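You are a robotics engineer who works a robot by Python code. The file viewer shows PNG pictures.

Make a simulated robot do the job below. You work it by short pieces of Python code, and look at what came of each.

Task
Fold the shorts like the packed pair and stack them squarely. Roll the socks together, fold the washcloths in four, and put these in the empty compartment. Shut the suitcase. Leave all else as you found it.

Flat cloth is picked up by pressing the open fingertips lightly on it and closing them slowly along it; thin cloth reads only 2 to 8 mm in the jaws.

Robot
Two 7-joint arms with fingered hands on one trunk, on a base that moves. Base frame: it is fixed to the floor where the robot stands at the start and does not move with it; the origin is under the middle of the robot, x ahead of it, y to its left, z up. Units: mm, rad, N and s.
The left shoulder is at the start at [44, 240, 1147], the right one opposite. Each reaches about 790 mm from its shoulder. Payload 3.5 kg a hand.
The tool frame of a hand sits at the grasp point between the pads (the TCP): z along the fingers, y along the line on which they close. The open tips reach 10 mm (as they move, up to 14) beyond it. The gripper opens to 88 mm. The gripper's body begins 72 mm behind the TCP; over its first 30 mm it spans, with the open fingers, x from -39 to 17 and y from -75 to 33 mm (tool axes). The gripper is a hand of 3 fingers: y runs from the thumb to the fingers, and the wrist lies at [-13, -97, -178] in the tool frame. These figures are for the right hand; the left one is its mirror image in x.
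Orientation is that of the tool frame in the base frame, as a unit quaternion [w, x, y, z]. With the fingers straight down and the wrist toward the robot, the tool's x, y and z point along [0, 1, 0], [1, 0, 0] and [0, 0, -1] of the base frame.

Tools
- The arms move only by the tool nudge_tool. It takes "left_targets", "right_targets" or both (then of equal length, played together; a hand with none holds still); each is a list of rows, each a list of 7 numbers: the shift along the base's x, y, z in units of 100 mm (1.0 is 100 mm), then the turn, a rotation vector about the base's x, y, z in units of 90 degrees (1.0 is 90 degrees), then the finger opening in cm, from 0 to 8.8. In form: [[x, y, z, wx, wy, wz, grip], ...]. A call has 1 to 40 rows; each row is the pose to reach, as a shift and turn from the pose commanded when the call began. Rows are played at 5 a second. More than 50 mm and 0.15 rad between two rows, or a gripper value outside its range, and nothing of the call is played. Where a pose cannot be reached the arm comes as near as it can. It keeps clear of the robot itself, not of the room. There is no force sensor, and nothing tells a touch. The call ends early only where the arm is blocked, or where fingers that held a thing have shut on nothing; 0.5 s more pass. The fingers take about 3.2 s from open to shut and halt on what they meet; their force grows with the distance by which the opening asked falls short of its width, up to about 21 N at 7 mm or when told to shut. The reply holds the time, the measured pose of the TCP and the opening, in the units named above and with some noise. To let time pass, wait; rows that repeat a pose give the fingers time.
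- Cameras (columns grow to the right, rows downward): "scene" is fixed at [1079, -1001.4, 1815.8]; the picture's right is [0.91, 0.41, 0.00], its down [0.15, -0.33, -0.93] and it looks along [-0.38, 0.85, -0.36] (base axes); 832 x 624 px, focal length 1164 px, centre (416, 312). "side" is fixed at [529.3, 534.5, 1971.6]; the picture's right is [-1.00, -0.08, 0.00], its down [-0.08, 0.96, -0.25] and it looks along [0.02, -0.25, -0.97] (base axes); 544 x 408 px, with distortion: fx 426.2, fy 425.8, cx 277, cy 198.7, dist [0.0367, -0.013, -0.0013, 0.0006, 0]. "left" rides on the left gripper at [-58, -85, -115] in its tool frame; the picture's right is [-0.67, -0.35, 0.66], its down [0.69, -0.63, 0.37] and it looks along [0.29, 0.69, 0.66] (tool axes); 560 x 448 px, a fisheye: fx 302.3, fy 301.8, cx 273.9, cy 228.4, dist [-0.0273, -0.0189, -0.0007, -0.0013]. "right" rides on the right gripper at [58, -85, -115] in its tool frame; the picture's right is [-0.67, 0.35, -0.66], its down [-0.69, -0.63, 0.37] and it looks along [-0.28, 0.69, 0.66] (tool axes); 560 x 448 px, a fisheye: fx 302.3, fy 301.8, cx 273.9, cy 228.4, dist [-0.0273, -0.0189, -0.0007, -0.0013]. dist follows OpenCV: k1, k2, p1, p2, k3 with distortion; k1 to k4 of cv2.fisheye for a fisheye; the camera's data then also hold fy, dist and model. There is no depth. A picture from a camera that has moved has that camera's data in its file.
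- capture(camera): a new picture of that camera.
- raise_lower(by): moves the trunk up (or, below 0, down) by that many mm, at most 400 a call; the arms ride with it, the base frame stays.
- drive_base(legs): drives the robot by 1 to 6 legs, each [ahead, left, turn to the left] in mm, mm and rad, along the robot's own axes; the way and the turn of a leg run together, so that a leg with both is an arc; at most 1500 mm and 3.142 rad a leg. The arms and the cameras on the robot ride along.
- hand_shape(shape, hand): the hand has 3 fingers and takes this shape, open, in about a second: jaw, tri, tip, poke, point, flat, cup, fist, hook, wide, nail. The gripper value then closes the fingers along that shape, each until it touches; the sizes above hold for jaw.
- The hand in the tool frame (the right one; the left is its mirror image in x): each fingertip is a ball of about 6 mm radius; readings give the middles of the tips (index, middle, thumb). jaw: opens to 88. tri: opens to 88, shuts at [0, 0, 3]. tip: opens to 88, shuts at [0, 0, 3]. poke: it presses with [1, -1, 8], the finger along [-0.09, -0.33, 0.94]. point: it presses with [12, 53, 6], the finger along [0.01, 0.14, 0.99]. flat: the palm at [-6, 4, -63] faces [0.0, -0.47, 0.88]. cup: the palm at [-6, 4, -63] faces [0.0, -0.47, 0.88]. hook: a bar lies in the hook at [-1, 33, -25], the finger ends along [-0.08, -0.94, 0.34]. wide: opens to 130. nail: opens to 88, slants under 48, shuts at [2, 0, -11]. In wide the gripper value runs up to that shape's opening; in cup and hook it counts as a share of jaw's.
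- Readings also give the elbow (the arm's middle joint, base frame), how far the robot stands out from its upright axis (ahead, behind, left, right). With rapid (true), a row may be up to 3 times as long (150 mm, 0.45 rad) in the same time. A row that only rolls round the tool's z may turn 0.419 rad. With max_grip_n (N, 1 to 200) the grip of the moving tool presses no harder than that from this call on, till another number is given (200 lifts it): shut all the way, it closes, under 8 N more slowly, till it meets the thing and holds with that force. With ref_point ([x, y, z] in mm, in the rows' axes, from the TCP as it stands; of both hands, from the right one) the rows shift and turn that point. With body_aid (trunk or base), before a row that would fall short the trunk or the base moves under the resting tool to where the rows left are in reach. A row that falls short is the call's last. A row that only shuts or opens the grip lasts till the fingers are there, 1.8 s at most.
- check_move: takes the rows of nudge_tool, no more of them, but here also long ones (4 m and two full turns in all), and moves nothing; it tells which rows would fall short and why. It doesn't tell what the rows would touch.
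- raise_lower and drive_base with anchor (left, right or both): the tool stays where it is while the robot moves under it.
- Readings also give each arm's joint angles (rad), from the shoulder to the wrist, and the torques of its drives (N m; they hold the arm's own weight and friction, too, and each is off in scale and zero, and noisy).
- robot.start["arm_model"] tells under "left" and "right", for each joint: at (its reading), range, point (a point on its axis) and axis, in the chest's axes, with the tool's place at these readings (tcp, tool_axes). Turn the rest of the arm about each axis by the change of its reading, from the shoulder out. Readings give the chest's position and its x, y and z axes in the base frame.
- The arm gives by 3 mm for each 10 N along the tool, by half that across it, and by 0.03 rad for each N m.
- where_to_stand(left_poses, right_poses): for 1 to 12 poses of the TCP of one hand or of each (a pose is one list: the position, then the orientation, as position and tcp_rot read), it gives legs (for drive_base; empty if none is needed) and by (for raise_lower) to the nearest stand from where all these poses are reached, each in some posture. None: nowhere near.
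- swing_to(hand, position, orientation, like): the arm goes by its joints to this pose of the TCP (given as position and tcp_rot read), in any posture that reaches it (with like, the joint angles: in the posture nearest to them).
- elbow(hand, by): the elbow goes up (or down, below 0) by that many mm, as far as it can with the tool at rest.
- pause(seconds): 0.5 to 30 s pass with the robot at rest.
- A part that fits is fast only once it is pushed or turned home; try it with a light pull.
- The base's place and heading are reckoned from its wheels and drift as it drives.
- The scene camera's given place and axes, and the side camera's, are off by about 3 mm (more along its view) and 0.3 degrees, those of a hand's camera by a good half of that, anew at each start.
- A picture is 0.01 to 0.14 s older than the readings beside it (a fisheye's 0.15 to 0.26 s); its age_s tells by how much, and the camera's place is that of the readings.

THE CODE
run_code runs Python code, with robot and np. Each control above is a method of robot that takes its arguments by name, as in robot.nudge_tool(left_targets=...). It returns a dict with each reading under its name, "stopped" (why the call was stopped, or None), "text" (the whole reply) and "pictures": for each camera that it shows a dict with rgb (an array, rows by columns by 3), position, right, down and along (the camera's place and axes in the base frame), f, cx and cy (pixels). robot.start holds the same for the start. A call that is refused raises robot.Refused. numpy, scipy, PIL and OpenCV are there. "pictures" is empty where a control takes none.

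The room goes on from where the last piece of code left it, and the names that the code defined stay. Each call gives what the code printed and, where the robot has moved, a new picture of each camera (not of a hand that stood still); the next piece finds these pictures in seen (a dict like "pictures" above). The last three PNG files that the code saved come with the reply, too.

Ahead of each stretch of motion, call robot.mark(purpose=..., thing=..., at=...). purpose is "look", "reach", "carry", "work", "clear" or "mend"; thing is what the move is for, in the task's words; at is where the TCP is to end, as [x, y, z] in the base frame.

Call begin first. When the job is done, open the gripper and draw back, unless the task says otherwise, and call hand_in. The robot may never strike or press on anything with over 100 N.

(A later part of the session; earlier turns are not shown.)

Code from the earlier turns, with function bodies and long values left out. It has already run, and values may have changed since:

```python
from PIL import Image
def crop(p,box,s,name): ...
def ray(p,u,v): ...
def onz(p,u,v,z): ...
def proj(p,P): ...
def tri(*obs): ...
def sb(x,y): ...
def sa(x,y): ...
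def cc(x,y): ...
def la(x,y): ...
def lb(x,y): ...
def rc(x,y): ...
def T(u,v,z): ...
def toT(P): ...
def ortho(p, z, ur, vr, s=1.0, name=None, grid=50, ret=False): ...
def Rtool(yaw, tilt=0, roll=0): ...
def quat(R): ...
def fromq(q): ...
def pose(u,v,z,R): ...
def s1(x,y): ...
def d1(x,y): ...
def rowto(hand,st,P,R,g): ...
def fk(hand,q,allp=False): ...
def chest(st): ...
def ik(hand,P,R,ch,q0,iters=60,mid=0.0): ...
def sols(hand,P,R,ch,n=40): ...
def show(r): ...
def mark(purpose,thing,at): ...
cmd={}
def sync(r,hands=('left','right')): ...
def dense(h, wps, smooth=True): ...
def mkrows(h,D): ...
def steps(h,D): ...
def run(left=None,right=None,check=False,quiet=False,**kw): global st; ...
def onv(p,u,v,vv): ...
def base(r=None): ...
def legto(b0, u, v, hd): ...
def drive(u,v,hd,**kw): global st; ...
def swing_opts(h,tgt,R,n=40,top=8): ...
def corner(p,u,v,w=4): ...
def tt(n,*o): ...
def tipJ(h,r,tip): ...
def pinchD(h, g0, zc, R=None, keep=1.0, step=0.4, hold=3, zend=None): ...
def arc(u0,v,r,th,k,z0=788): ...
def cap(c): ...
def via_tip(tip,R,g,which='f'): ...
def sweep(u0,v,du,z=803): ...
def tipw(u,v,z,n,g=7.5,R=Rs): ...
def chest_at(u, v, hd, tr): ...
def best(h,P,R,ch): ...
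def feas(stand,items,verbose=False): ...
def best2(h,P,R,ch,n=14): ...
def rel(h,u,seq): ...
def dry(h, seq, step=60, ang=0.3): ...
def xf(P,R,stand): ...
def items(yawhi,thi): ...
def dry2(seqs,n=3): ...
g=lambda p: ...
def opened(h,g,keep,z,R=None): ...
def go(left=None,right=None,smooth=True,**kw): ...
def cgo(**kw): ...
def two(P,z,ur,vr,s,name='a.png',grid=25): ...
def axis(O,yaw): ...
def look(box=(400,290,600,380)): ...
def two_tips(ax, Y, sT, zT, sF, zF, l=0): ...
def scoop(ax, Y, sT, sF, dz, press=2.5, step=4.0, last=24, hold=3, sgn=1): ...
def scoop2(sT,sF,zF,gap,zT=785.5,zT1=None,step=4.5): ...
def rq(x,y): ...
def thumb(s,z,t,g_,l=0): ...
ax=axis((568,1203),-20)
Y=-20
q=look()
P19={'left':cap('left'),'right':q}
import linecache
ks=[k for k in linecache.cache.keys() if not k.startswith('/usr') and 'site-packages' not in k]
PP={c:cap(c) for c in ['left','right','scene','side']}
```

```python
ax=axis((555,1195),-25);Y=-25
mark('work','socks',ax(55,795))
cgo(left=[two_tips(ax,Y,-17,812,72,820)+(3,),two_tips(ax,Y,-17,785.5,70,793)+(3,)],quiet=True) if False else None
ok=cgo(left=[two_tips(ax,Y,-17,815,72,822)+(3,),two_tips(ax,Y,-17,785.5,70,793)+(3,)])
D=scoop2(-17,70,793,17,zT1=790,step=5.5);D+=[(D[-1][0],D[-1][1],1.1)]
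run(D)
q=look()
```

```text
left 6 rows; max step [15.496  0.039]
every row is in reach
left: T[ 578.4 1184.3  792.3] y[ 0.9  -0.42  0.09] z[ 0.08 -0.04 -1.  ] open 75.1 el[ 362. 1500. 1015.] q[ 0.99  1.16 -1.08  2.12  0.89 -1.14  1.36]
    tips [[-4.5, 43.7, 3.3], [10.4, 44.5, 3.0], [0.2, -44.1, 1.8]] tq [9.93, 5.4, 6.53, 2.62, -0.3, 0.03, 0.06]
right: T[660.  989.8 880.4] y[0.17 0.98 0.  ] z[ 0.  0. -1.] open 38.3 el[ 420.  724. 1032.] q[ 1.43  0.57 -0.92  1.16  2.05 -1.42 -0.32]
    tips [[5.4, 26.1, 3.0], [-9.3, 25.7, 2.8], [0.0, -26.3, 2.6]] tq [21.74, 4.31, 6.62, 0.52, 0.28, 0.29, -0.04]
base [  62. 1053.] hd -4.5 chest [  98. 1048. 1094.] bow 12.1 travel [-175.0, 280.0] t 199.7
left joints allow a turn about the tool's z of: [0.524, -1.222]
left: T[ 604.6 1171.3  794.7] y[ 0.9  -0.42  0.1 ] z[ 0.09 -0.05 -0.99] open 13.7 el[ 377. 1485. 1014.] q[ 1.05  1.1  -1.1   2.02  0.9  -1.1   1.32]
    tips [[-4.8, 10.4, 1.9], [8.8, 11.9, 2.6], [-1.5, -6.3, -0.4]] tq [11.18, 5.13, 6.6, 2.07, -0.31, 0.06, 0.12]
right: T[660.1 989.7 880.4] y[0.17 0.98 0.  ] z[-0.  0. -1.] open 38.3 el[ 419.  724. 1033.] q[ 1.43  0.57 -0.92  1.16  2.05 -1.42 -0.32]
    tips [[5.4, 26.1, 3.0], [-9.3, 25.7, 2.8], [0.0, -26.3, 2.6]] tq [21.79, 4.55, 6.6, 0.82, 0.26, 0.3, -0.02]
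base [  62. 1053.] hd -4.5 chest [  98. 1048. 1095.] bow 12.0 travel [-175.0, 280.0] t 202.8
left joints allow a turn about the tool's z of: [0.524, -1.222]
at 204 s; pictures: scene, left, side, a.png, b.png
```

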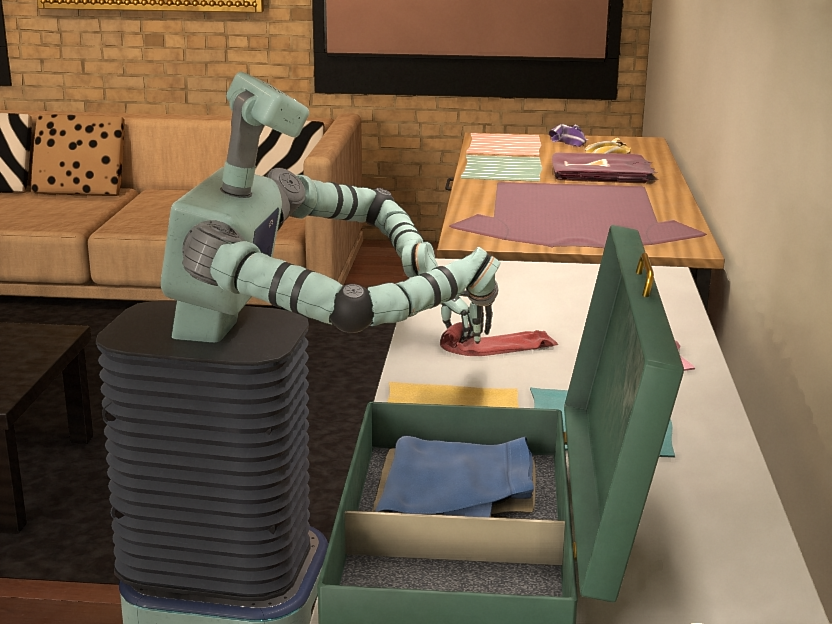

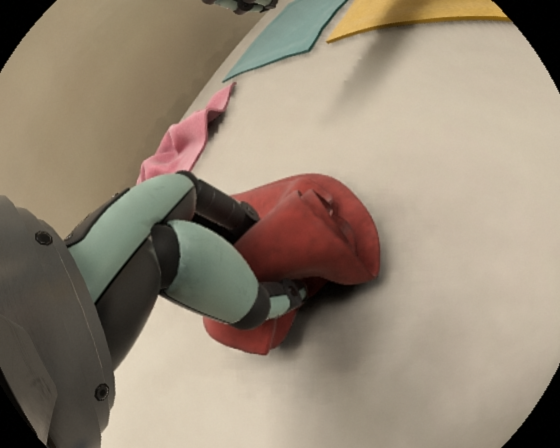

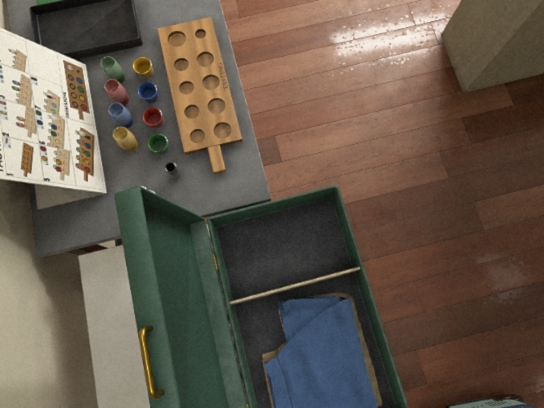

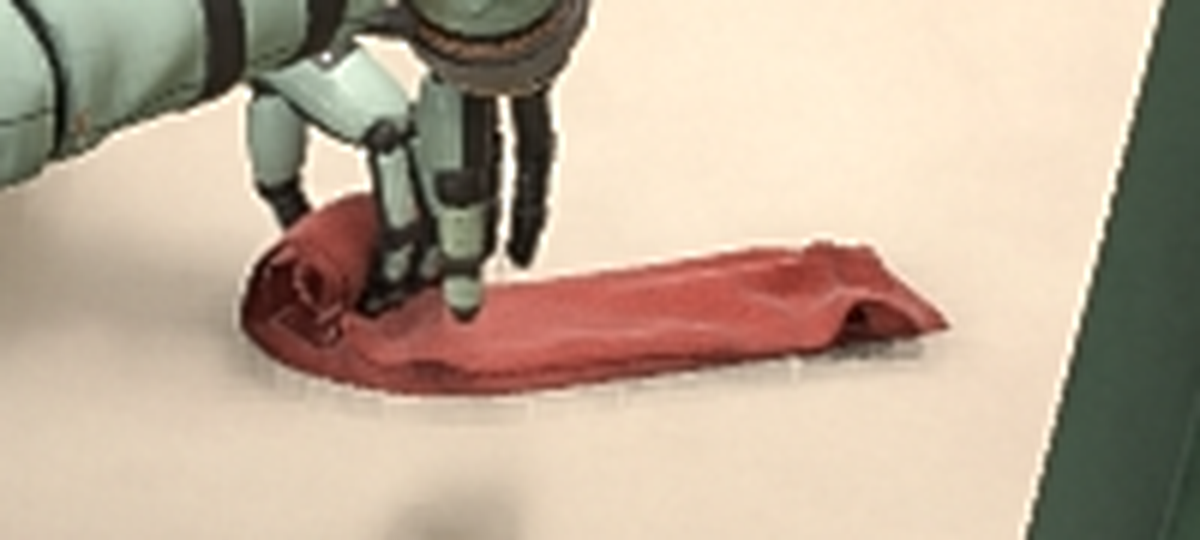

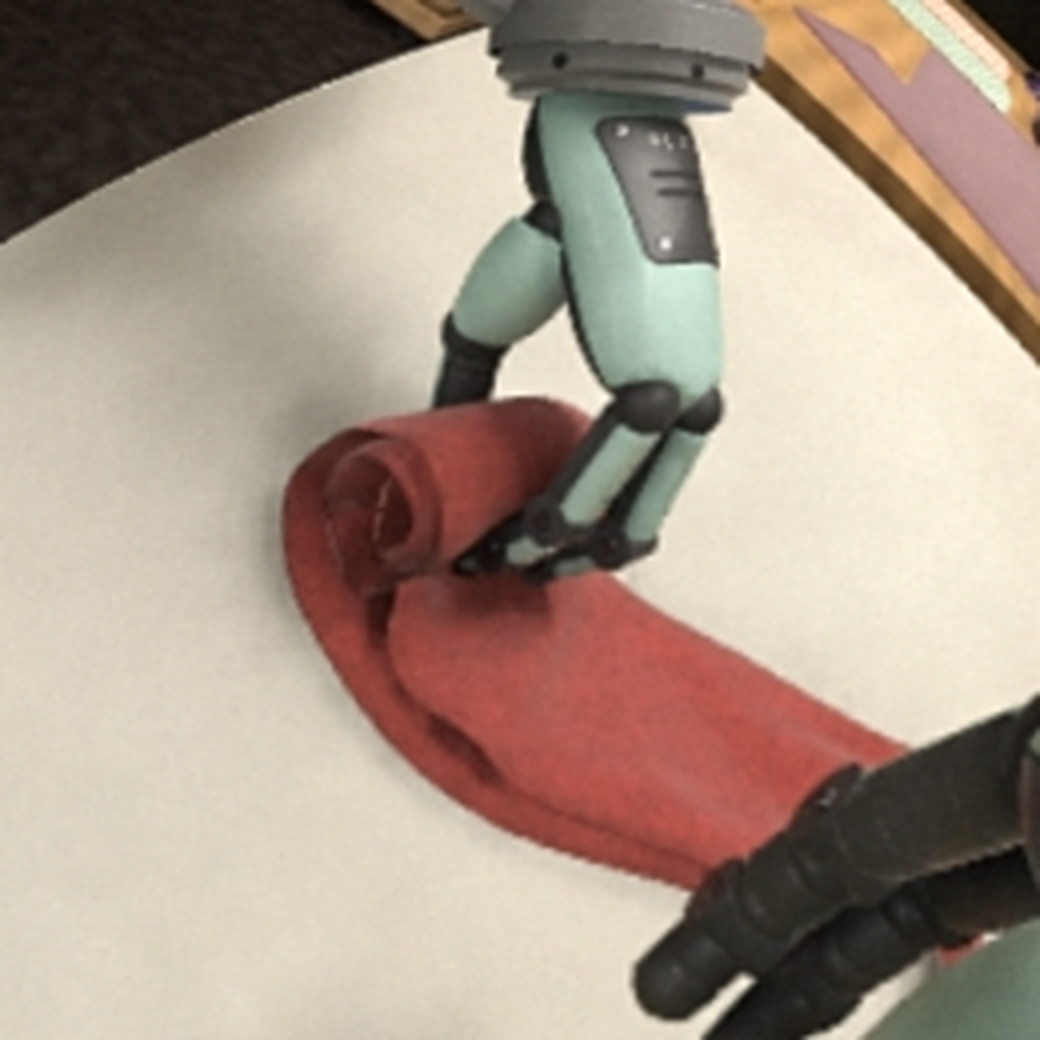

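```python
a1=axis((605,1171),12)
mark('work','socks',a1(-42,810))
cgo(left=[(a1(-12,816),Rtool(-19,-10),1.0,3),(a1(-32,822),Rtool(-11,-32),1.0,3),(a1(-42,810),Rtool(-5,-54),1.0,3)])
q=look()
```

```text
left 9 rows; max step [10.745  0.136]
every row is in reach
left: T[ 563.4 1161.9  810.3] y[ 0.58 -0.05 -0.81] z[-0.81  0.07 -0.59] open 11.5 el[ 457. 1373. 1058.] q[ 1.47  0.79 -1.35  1.33  2.32 -1.89  1.42]
    tips [[-4.9, 8.3, 1.6], [9.7, 10.1, 3.0], [-0.1, -9.1, 0.1]] tq [15.58, 4.54, 6.65, 0.47, 0.01, 0.03, 0.05]
right: T[659.8 989.5 880.6] y[0.17 0.98 0.  ] z[ 0.  0. -1.] open 38.3 el[ 419.  724. 1033.] q[ 1.43  0.57 -0.92  1.16  2.05 -1.42 -0.32]
    tips [[5.4, 26.1, 3.0], [-9.3, 25.7, 2.8], [0.0, -26.3, 2.6]] tq [21.36, 4.19, 6.59, 0.39, 0.27, 0.26, -0.06]
base [  62. 1053.] hd -4.5 chest [  98. 1048. 1095.] bow 12.1 travel [-175.0, 280.0] t 206.0
left joints allow a turn about the tool's z of: [1.396, -1.047]
at 206 s; pictures: scene, left, side, a.png, b.png
```

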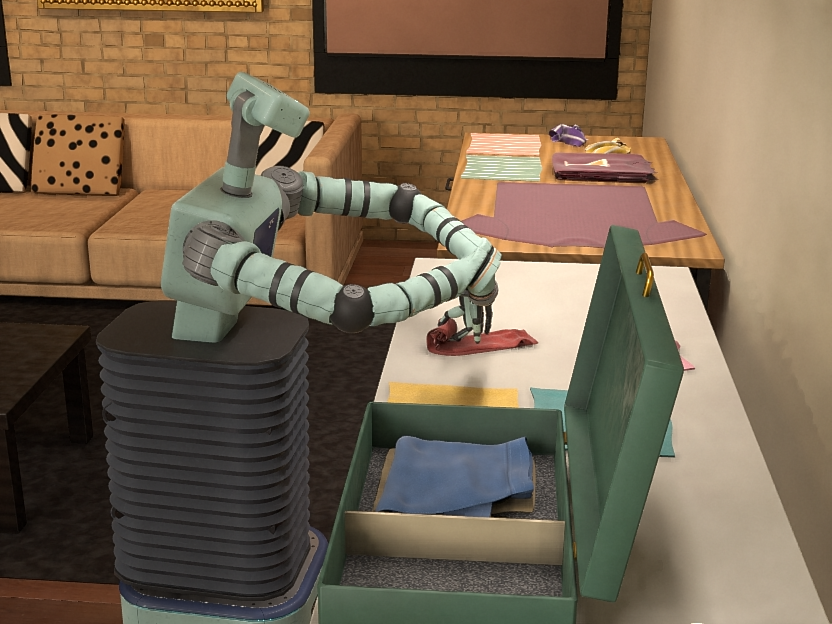

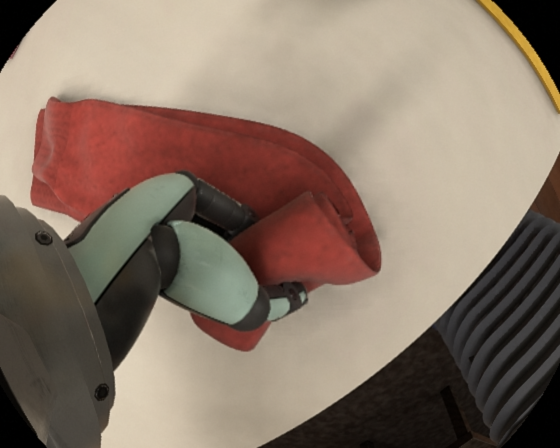

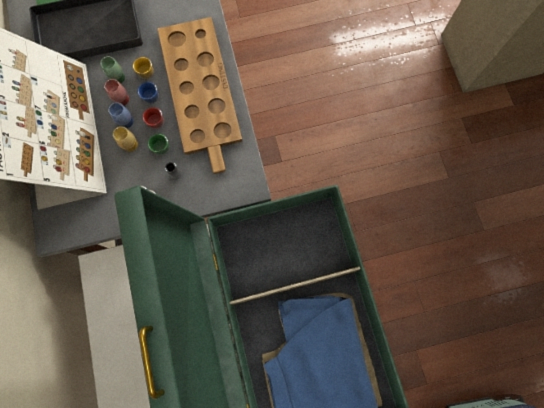

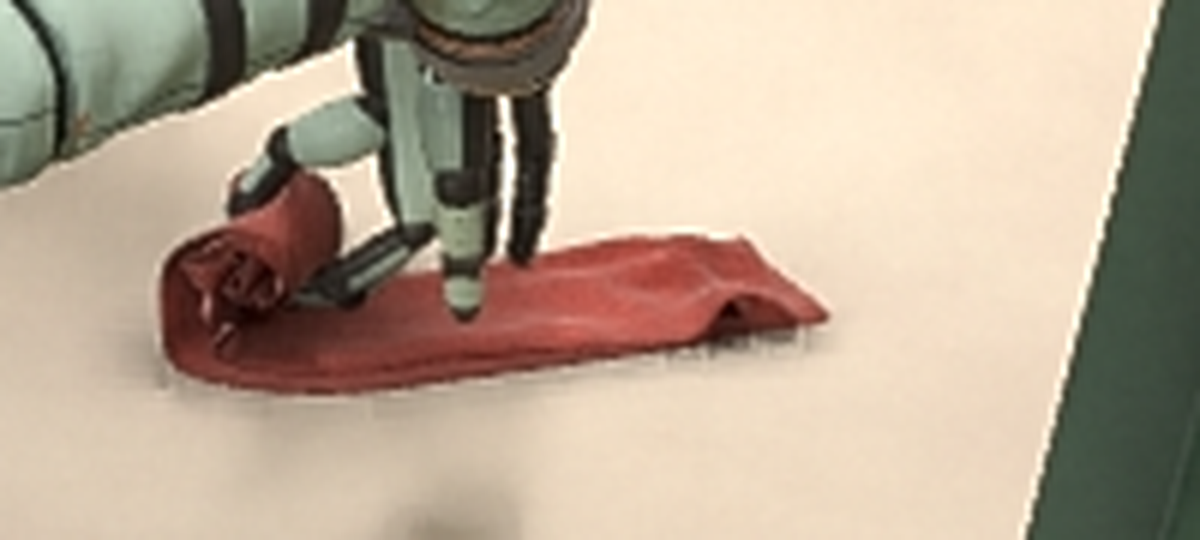

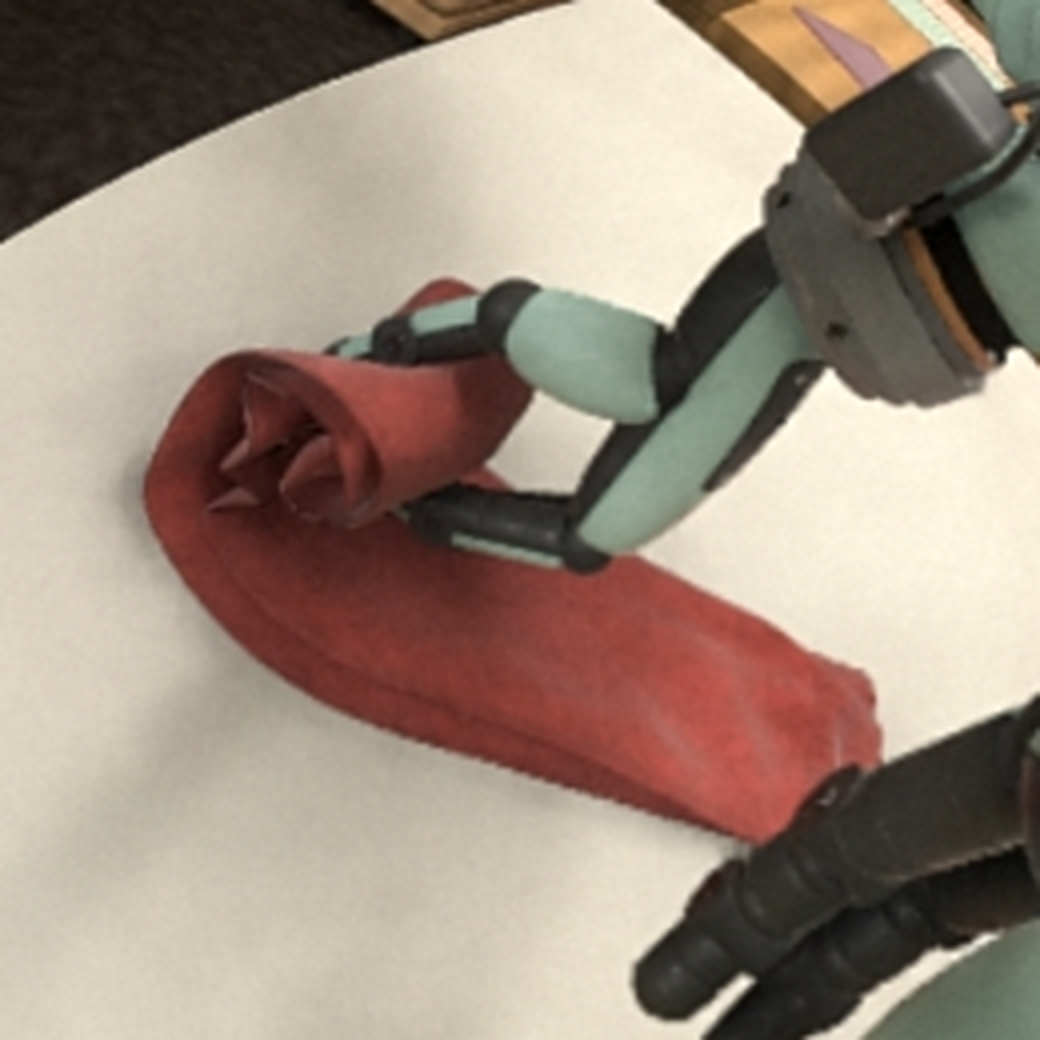

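```python
P20={'left':cap('left'),'right':q}
a=ortho(P20['left'],786,(480,840),(1060,1300),2.5,None,grid=25);b=ortho(P20['left'],815,(480,840),(1060,1300),2.5,None,grid=25)
Image.fromarray(np.hstack([a,b])).save('a.png')
```

```text
at 206 s; pictures: a.png
```

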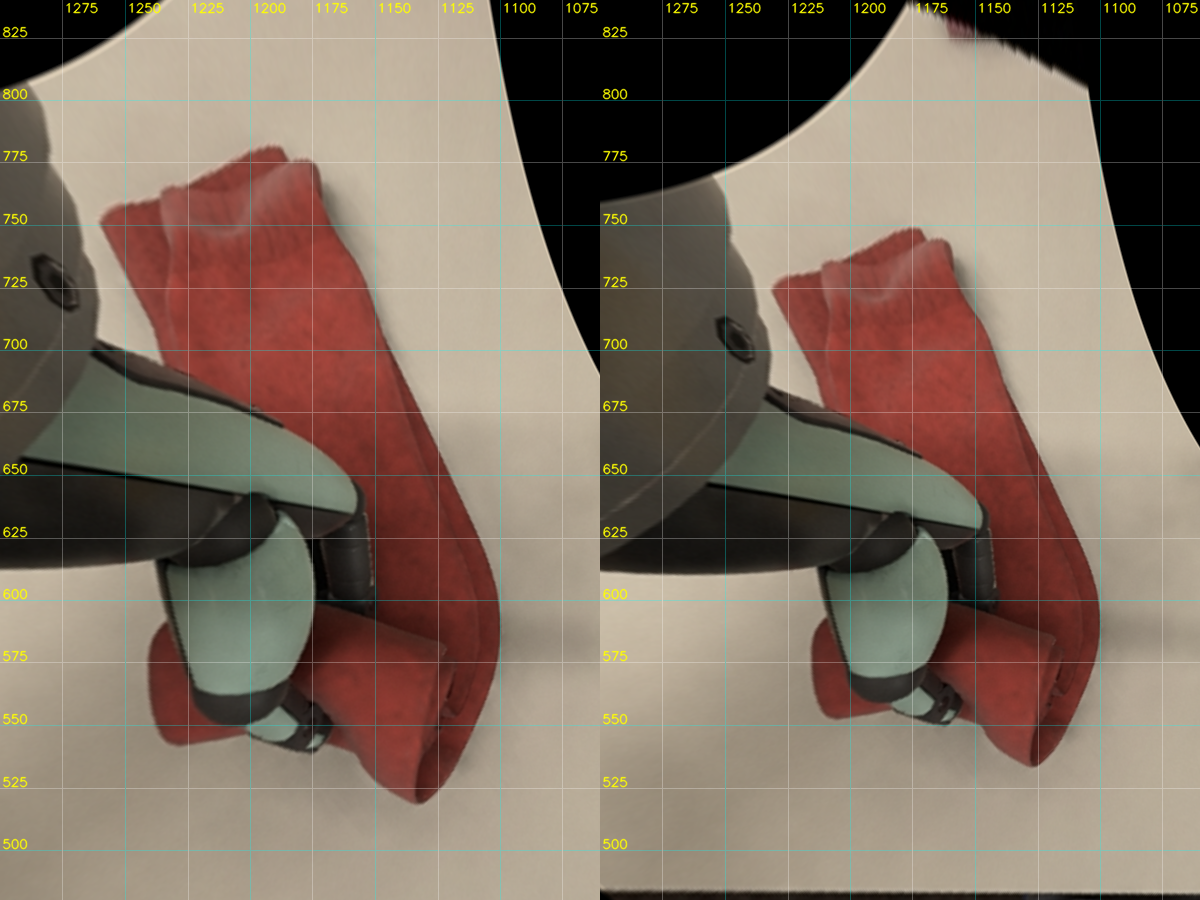

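```python
ax=axis((563,1159),4);Y=7
mark('work','socks',ax(60,805))
cgo(left=[(ax(17,808),Rtool(Y,-55),1.0,3),two_tips(ax,Y,24,816,45,797)+(2,),two_tips(ax,Y,42,810,92,797)+(5,),two_tips(ax,Y,50,848,108,840)+(3,),two_tips(ax,Y,5,858,85,858)+(3,)])
q=look()
P20={'left':cap('left'),'right':q}
two(P20,795,(480,860),(1060,1300),2.5,'c.png')
```

```text
left 16 rows; max step [18.559  0.112]
every row is in reach
left: T[ 608.  1161.5  861. ] y[0.99 0.12 0.  ] z[ 0. -0. -1.] open 67.9 el[ 431. 1435. 1096.] q[ 1.51  1.04 -1.37  2.04  1.32 -1.68  2.16]
    tips [[-4.2, 39.2, 2.8], [9.7, 40.4, 3.0], [-0.2, -40.2, 2.6]] tq [13.36, 3.09, 7.19, -0.17, -0.32, -0.07, 0.05]
right: T[660.1 989.5 880.3] y[0.17 0.98 0.  ] z[-0.  0. -1.] open 38.3 el[ 419.  724. 1033.] q[ 1.43  0.57 -0.92  1.16  2.05 -1.42 -0.32]
    tips [[5.4, 26.1, 3.0], [-9.3, 25.7, 2.8], [0.0, -26.3, 2.6]] tq [21.93, 4.44, 6.58, 0.74, 0.27, 0.31, -0.01]
base [  62. 1053.] hd -4.5 chest [  98. 1048. 1095.] bow 12.1 travel [-175.0, 280.0] t 209.7
left joints allow a turn about the tool's z of: [2.967, -0.698]
at 210 s; pictures: scene, left, side, a.png, b.png, c.png
```

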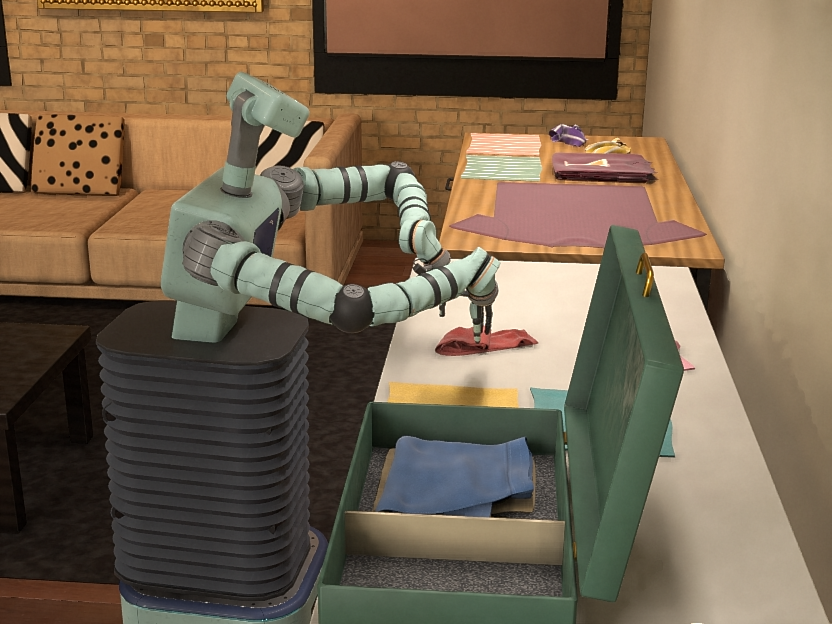

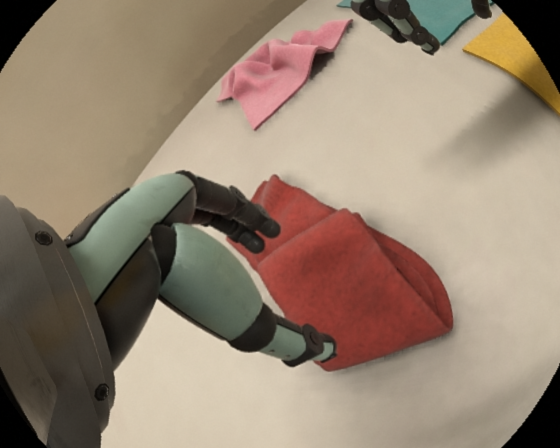

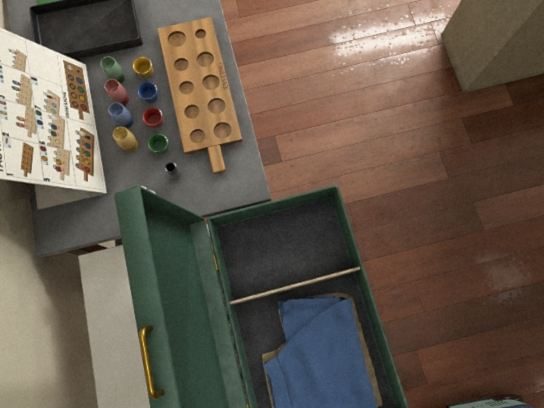

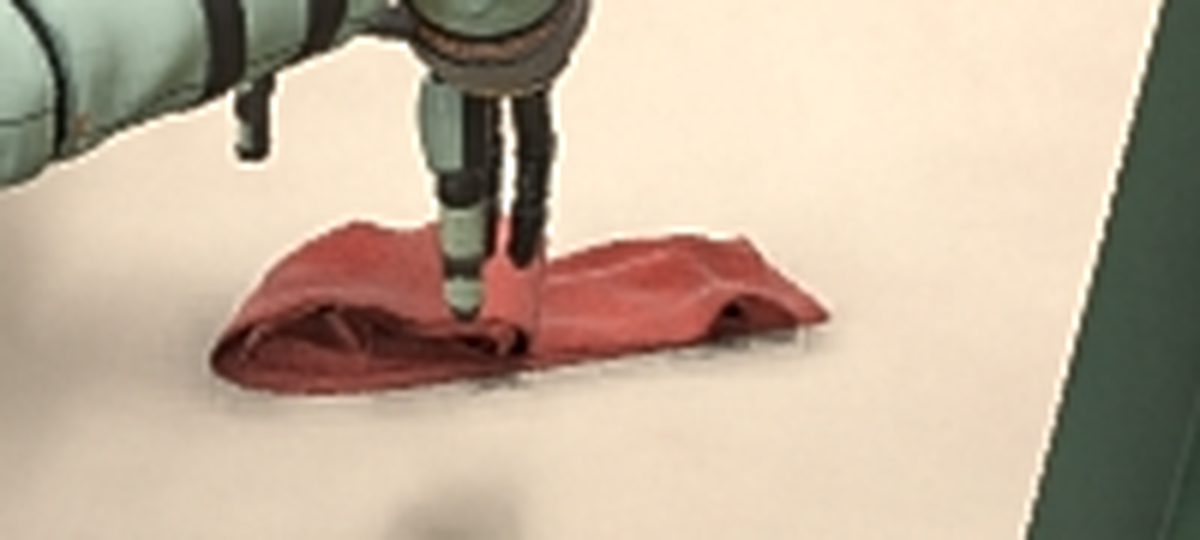

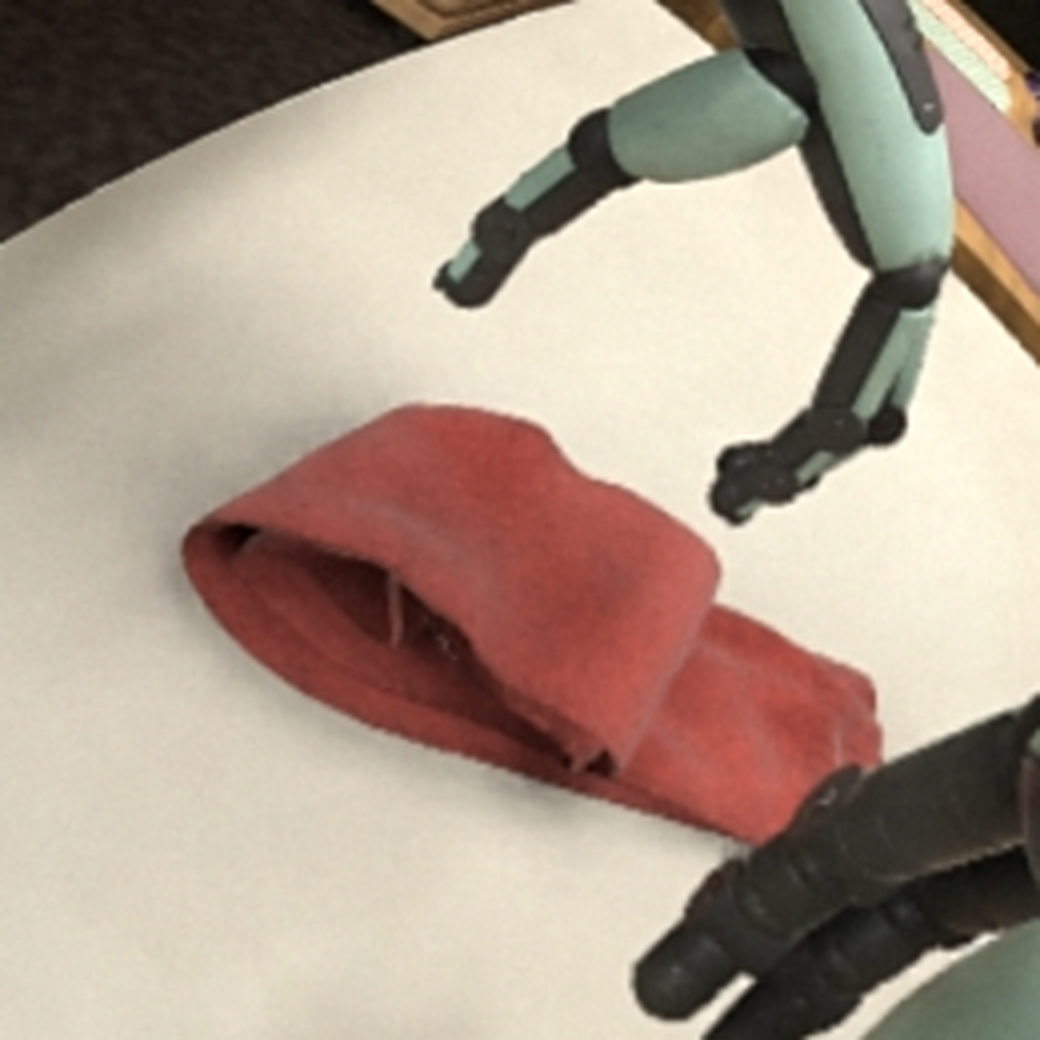

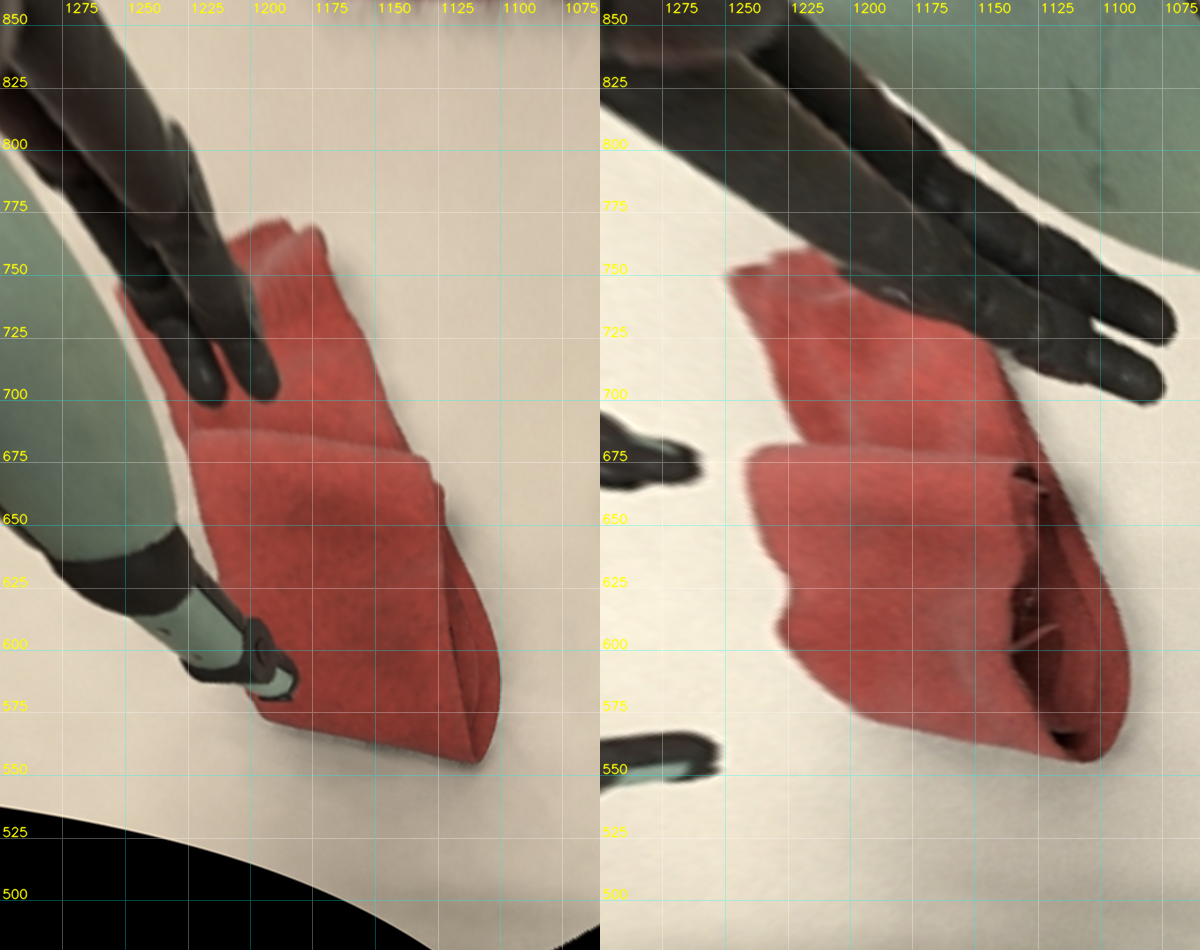

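```python
def avg(cam,n=6):
    ps=[cap(cam) for _ in range(n)];p=dict(ps[0]);p['rgb']=np.mean([x['rgb'].astype(float) for x in ps],0).round().astype(np.uint8);return p
def gam(p,g=0.6):
    p=dict(p);p['rgb']=(255*(p['rgb']/255.)**g).astype(np.uint8);return p
qa=avg('right');sa=avg('scene');la=avg('left')
crop(gam(qa),(135,110,285,215),8,'a.png');crop(gam(sa),(428,320,548,362),10,'b.png');crop(gam(la),(230,160,470,390),4,'c.png')
```

```text
at 210 s; pictures: a.png, b.png, c.png
```

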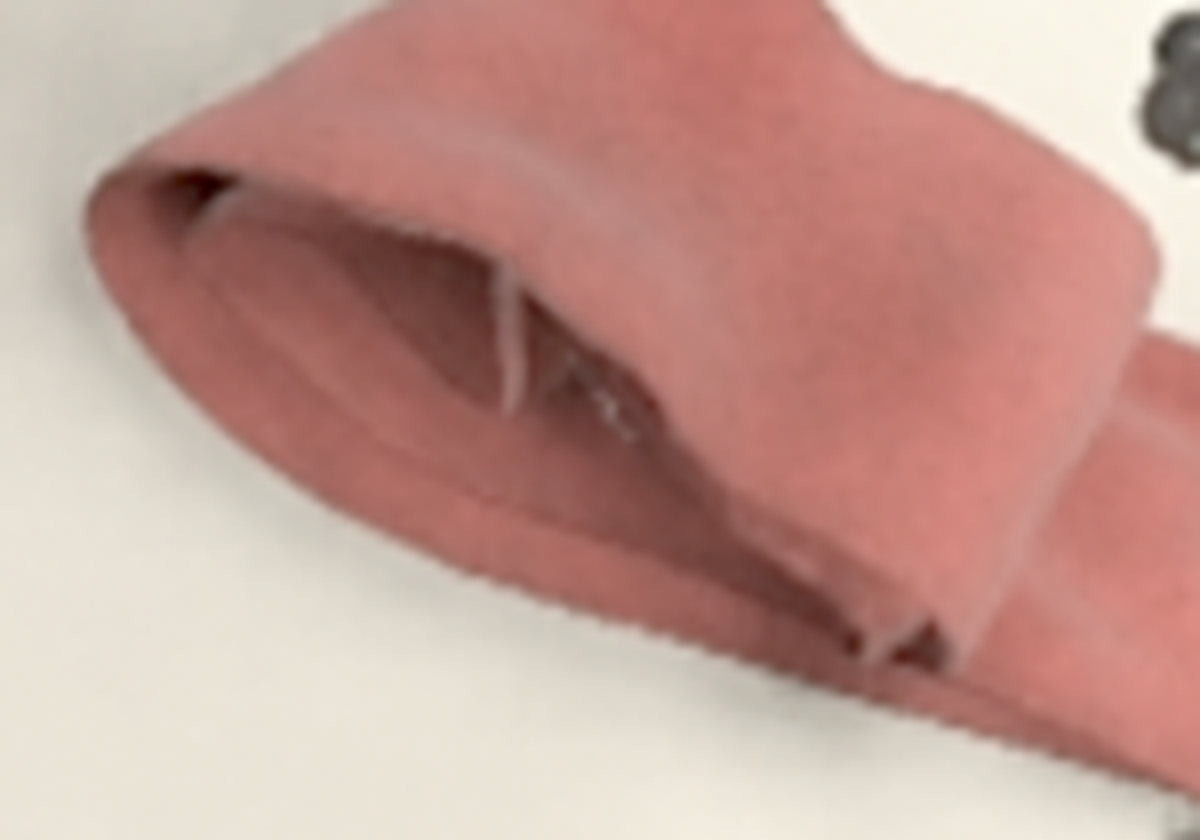

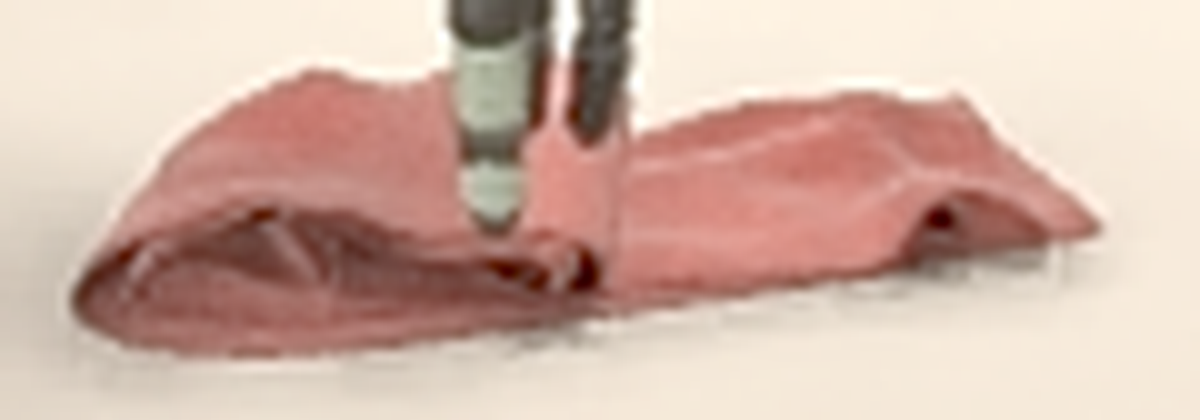

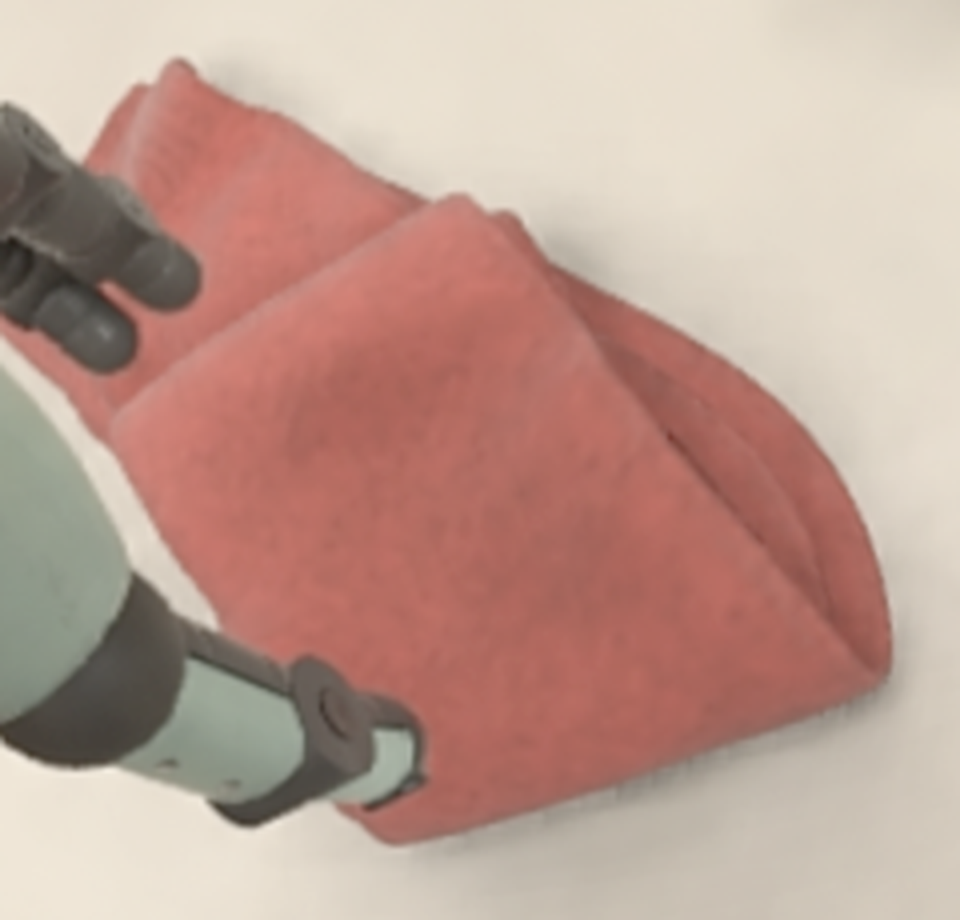

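```python
items=[('left',(690,1176,797),Rtool(-3,-12)),('left',(544,1162,808),Rtool(10,-50)),('left',(755,1215,790),Rtool(18,0)),('left',(835,1245,805),Rtool(18,10)),('left',(660,1190,980),Rtool(15,10)),('left',(490,1130,820),Rtool(15,0)),('left',(490,1130,820),Rtool(15,-20)),('left',(640,1180,800),Rtool(15,20)),('left',(560,1150,810),Rtool(15,-45))]
for sd in [(62,1053,-4.5,175),(62,1053,-4.5,100),(62,1053,-4.5,25),(120,1053,-4.5,175),(150,1053,-4.5,175),(180,1053,-4.5,175),(150,1020,-4.5,175),(180,1020,-4.5,175),(180,1000,-4.5,230),(150,1000,-4.5,120)]:
    print(sd,feas(sd,items))
```

```text
(62, 1053, -4.5, 175) [1.08, 0.7, 1.2, 0.84, 0.56, 0.15, 0.36, 0.58, 0.81]
(62, 1053, -4.5, 100) [0.79, 0.46, 0.92, 1.2, 0.47, -1.0, 0.16, 0.27, 0.54]
(62, 1053, -4.5, 25) [0.62, 0.18, 0.72, 0.96, 0.5, -1.0, 0.09, 0.09, 0.27]
(120, 1053, -4.5, 175) [0.79, 0.69, 0.94, 1.16, 0.33, -1.0, 0.17, 0.38, 0.69]
(150, 1053, -4.5, 175) [0.66, 0.58, 0.8, 1.04, 0.22, -1.0, 0.07, 0.29, 0.57]
(180, 1053, -4.5, 175) [0.54, 0.46, 0.67, 0.89, 0.11, -1.0, -1.0, 0.2, 0.45]
(150, 1020, -4.5, 175) [0.64, 0.55, 0.78, 1.03, 0.19, -1.0, 0.02, 0.24, 0.54]
(180, 1020, -4.5, 175) [0.51, 0.43, 0.65, 0.88, 0.08, -1.0, -1.0, 0.16, 0.42]
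(180, 1000, -4.5, 230) [0.69, 0.61, 0.85, 1.11, 0.16, -1.0, 0.07, 0.36, 0.59]
(150, 1000, -4.5, 120) [0.44, 0.36, 0.56, 0.79, 0.12, -1.0, -1.0, -1.0, 0.35]
at 210 s; pictures: none, as the robot has not moved
```

```python
print(dry('left',[(p,R,None) for _,p,R in items]))
ax=axis((682,1177),-3);Y=-3
mark('mend','socks',ax(6,798))
ok=cgo(left=[two_tips(ax,Y,-52,828,20,824)+(4,),two_tips(ax,Y,-52,801,20,792)+(3,)])
if ok:
    D=scoop2(-52,20,792,12,zT=801,zT1=798,step=5);D+=[(D[-1][0],D[-1][1],0.5)]*2
    run(D)
q=look()
```

```text
10 rows: every row is in reach
left 7 rows; max step [23.227  0.046]
every row is in reach
left: T[ 666.3 1177.3  799.8] y[ 0.99 -0.05 -0.13] z[-0.13  0.   -0.99] open 63.7 el[ 433. 1426. 1060.] q[ 1.4   0.96 -1.34  1.66  1.31 -1.31  1.57]
    tips [[-4.6, 35.6, 4.1], [9.4, 36.2, 2.8], [0.2, -36.7, 3.1]] tq [14.39, 4.81, 6.95, 0.74, -0.28, -0.03, 0.14]
right: T[660.  989.5 880.4] y[0.17 0.98 0.  ] z[-0.  0. -1.] open 38.3 el[ 419.  724. 1033.] q[ 1.43  0.57 -0.92  1.16  2.05 -1.42 -0.32]
    tips [[5.4, 26.1, 3.0], [-9.3, 25.7, 2.8], [0.0, -26.3, 2.6]] tq [21.91, 4.47, 6.63, 0.8, 0.27, 0.3, -0.03]
base [  62. 1053.] hd -4.5 chest [  98. 1048. 1095.] bow 12.1 travel [-175.0, 280.0] t 212.2
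left joints allow a turn about the tool's z of: [1.92, -1.745]
left: T[ 690.9 1176.5  798.6] y[ 0.97 -0.05 -0.24] z[-0.24  0.01 -0.97] open 6.7 el[ 447. 1399. 1059.] q[ 1.44  0.87 -1.32  1.42  1.5  -1.33  1.37]
    tips [[-5.6, 7.4, 3.2], [7.5, 6.9, 2.2], [-0.4, -11.4, 1.6]] tq [14.94, 4.34, 6.33, 0.29, -0.16, 0.03, 0.14]
right: T[659.9 989.3 880.4] y[0.17 0.98 0.  ] z[-0.  0. -1.] open 38.3 el[ 419.  724. 1033.] q[ 1.43  0.57 -0.92  1.16  2.05 -1.42 -0.32]
    tips [[5.4, 26.1, 3.0], [-9.3, 25.7, 2.8], [0.0, -26.3, 2.6]] tq [21.7, 4.27, 6.68, 0.8, 0.26, 0.31, 0.01]
base [  62. 1052.] hd -4.5 chest [  98. 1048. 1095.] bow 12.1 travel [-175.0, 280.0] t 215.7
left joints allow a turn about the tool's z of: [1.396, -1.396]
at 216 s; pictures: scene, left, side, a.png, b.png
```

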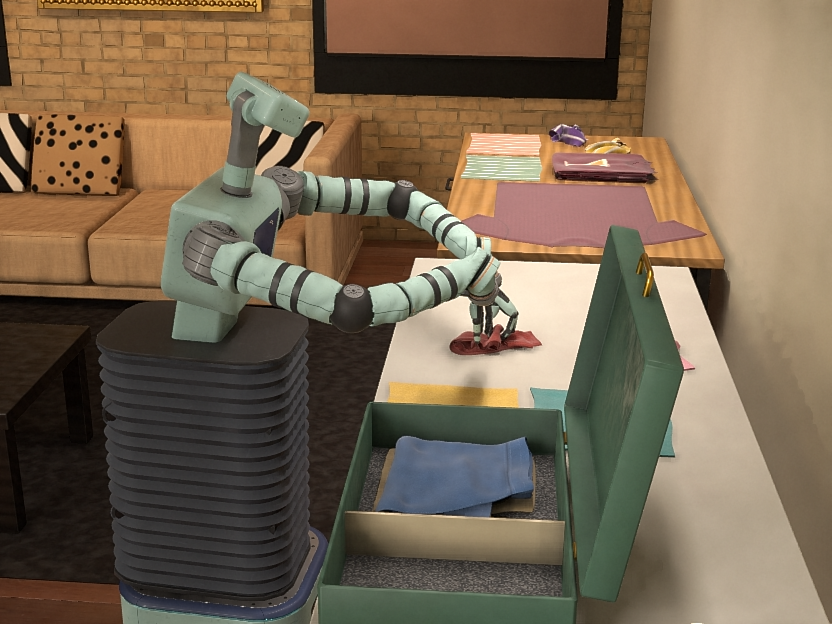

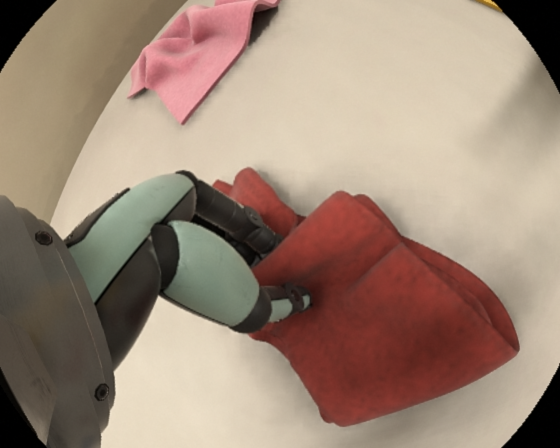

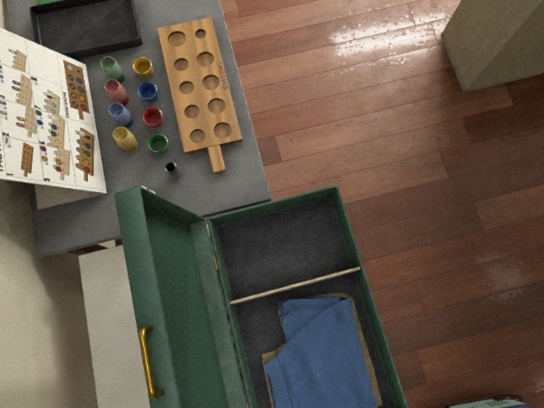

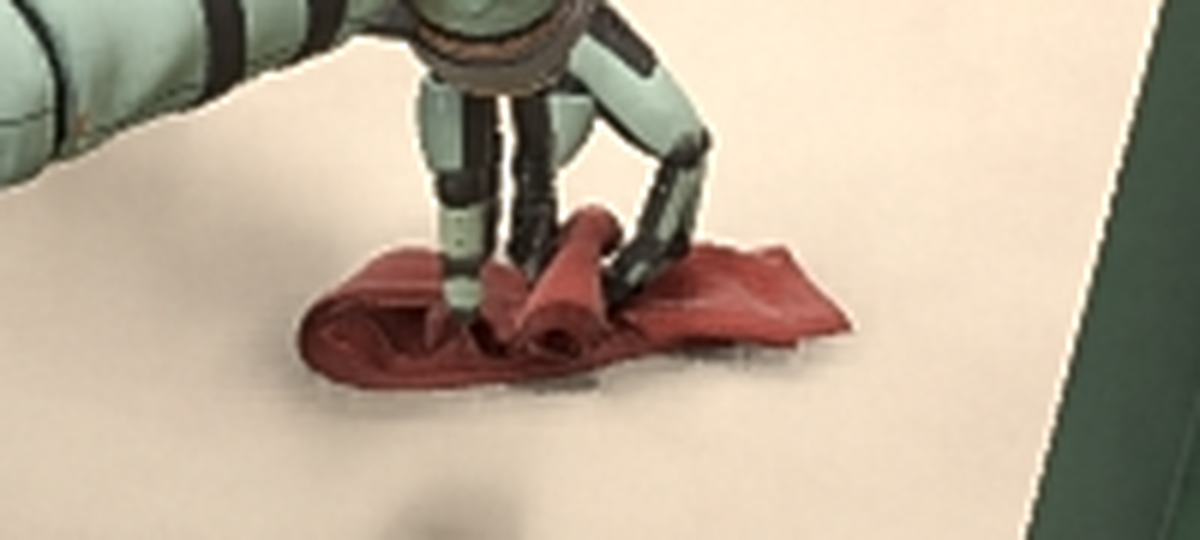

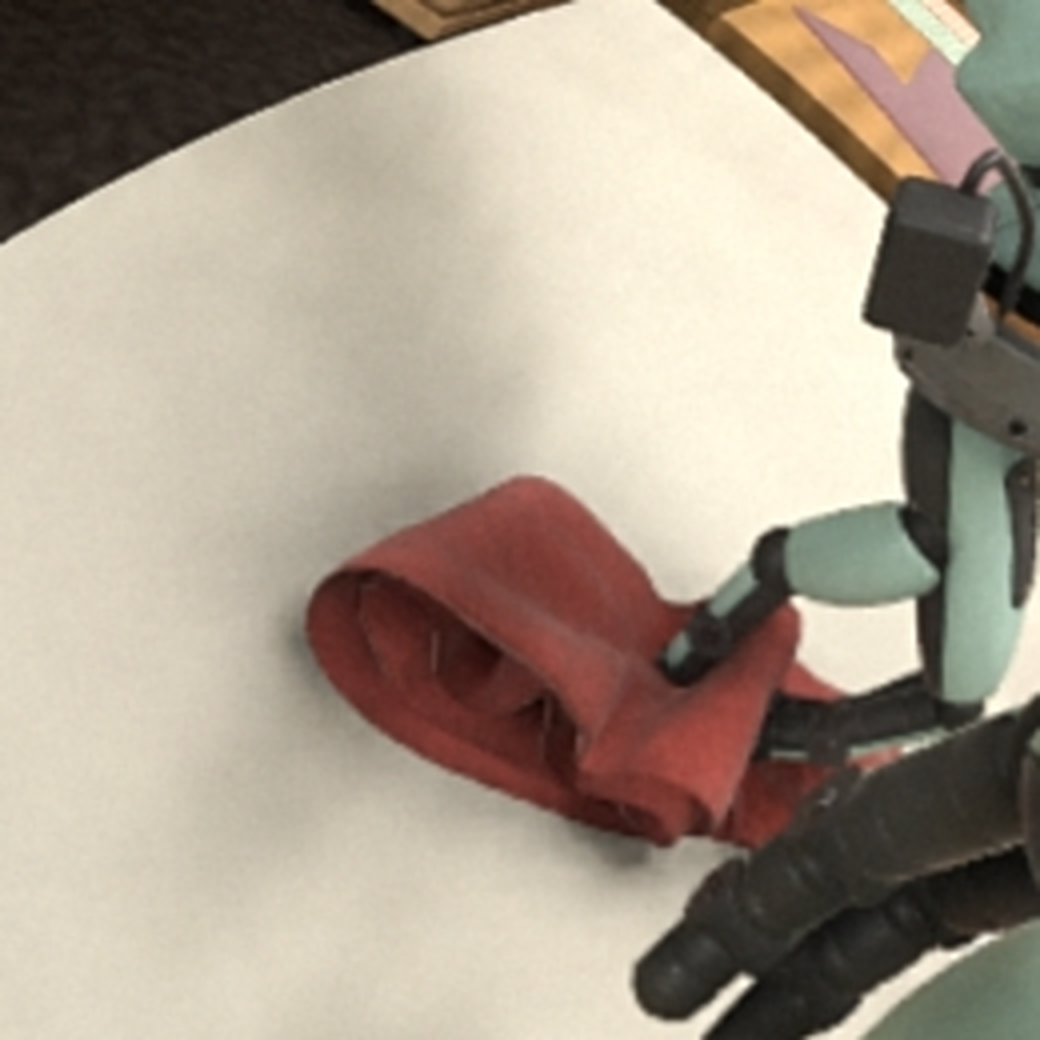

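```python
mark('mend','socks',(610,1170,845))
cgo(left=[((686,1176,822),Rtool(-2,-16),0.4,3),((612,1170,848),Rtool(3,-26),0.4,5)])
q=look()
```

```text
left 8 rows; max step [22.222  0.039]
every row is in reach
left: T[ 611.7 1170.4  847.9] y[ 0.9   0.05 -0.44] z[-0.44 -0.02 -0.9 ] open 4.3 el[ 441. 1418. 1104.] q[ 1.57  0.99 -1.38  1.67  1.85 -1.57  1.65]
    tips [[-3.9, 8.9, 3.9], [9.8, 9.2, 3.1], [0.1, -10.1, 3.2]] tq [15.04, 4.32, 7.33, -0.71, -0.24, -0.04, 0.08]
right: T[660.1 989.5 880.3] y[0.17 0.98 0.  ] z[-0.  0. -1.] open 38.3 el[ 420.  724. 1033.] q[ 1.43  0.57 -0.92  1.16  2.05 -1.42 -0.32]
    tips [[5.4, 26.1, 3.0], [-9.3, 25.7, 2.8], [0.0, -26.3, 2.6]] tq [21.65, 4.86, 6.68, 0.79, 0.25, 0.32, 0.01]
base [  62. 1053.] hd -4.5 chest [  98. 1048. 1094.] bow 12.1 travel [-175.0, 280.0] t 218.2
left joints allow a turn about the tool's z of: [1.92, -1.396]
at 219 s; pictures: scene, left, side, a.png, b.png
```

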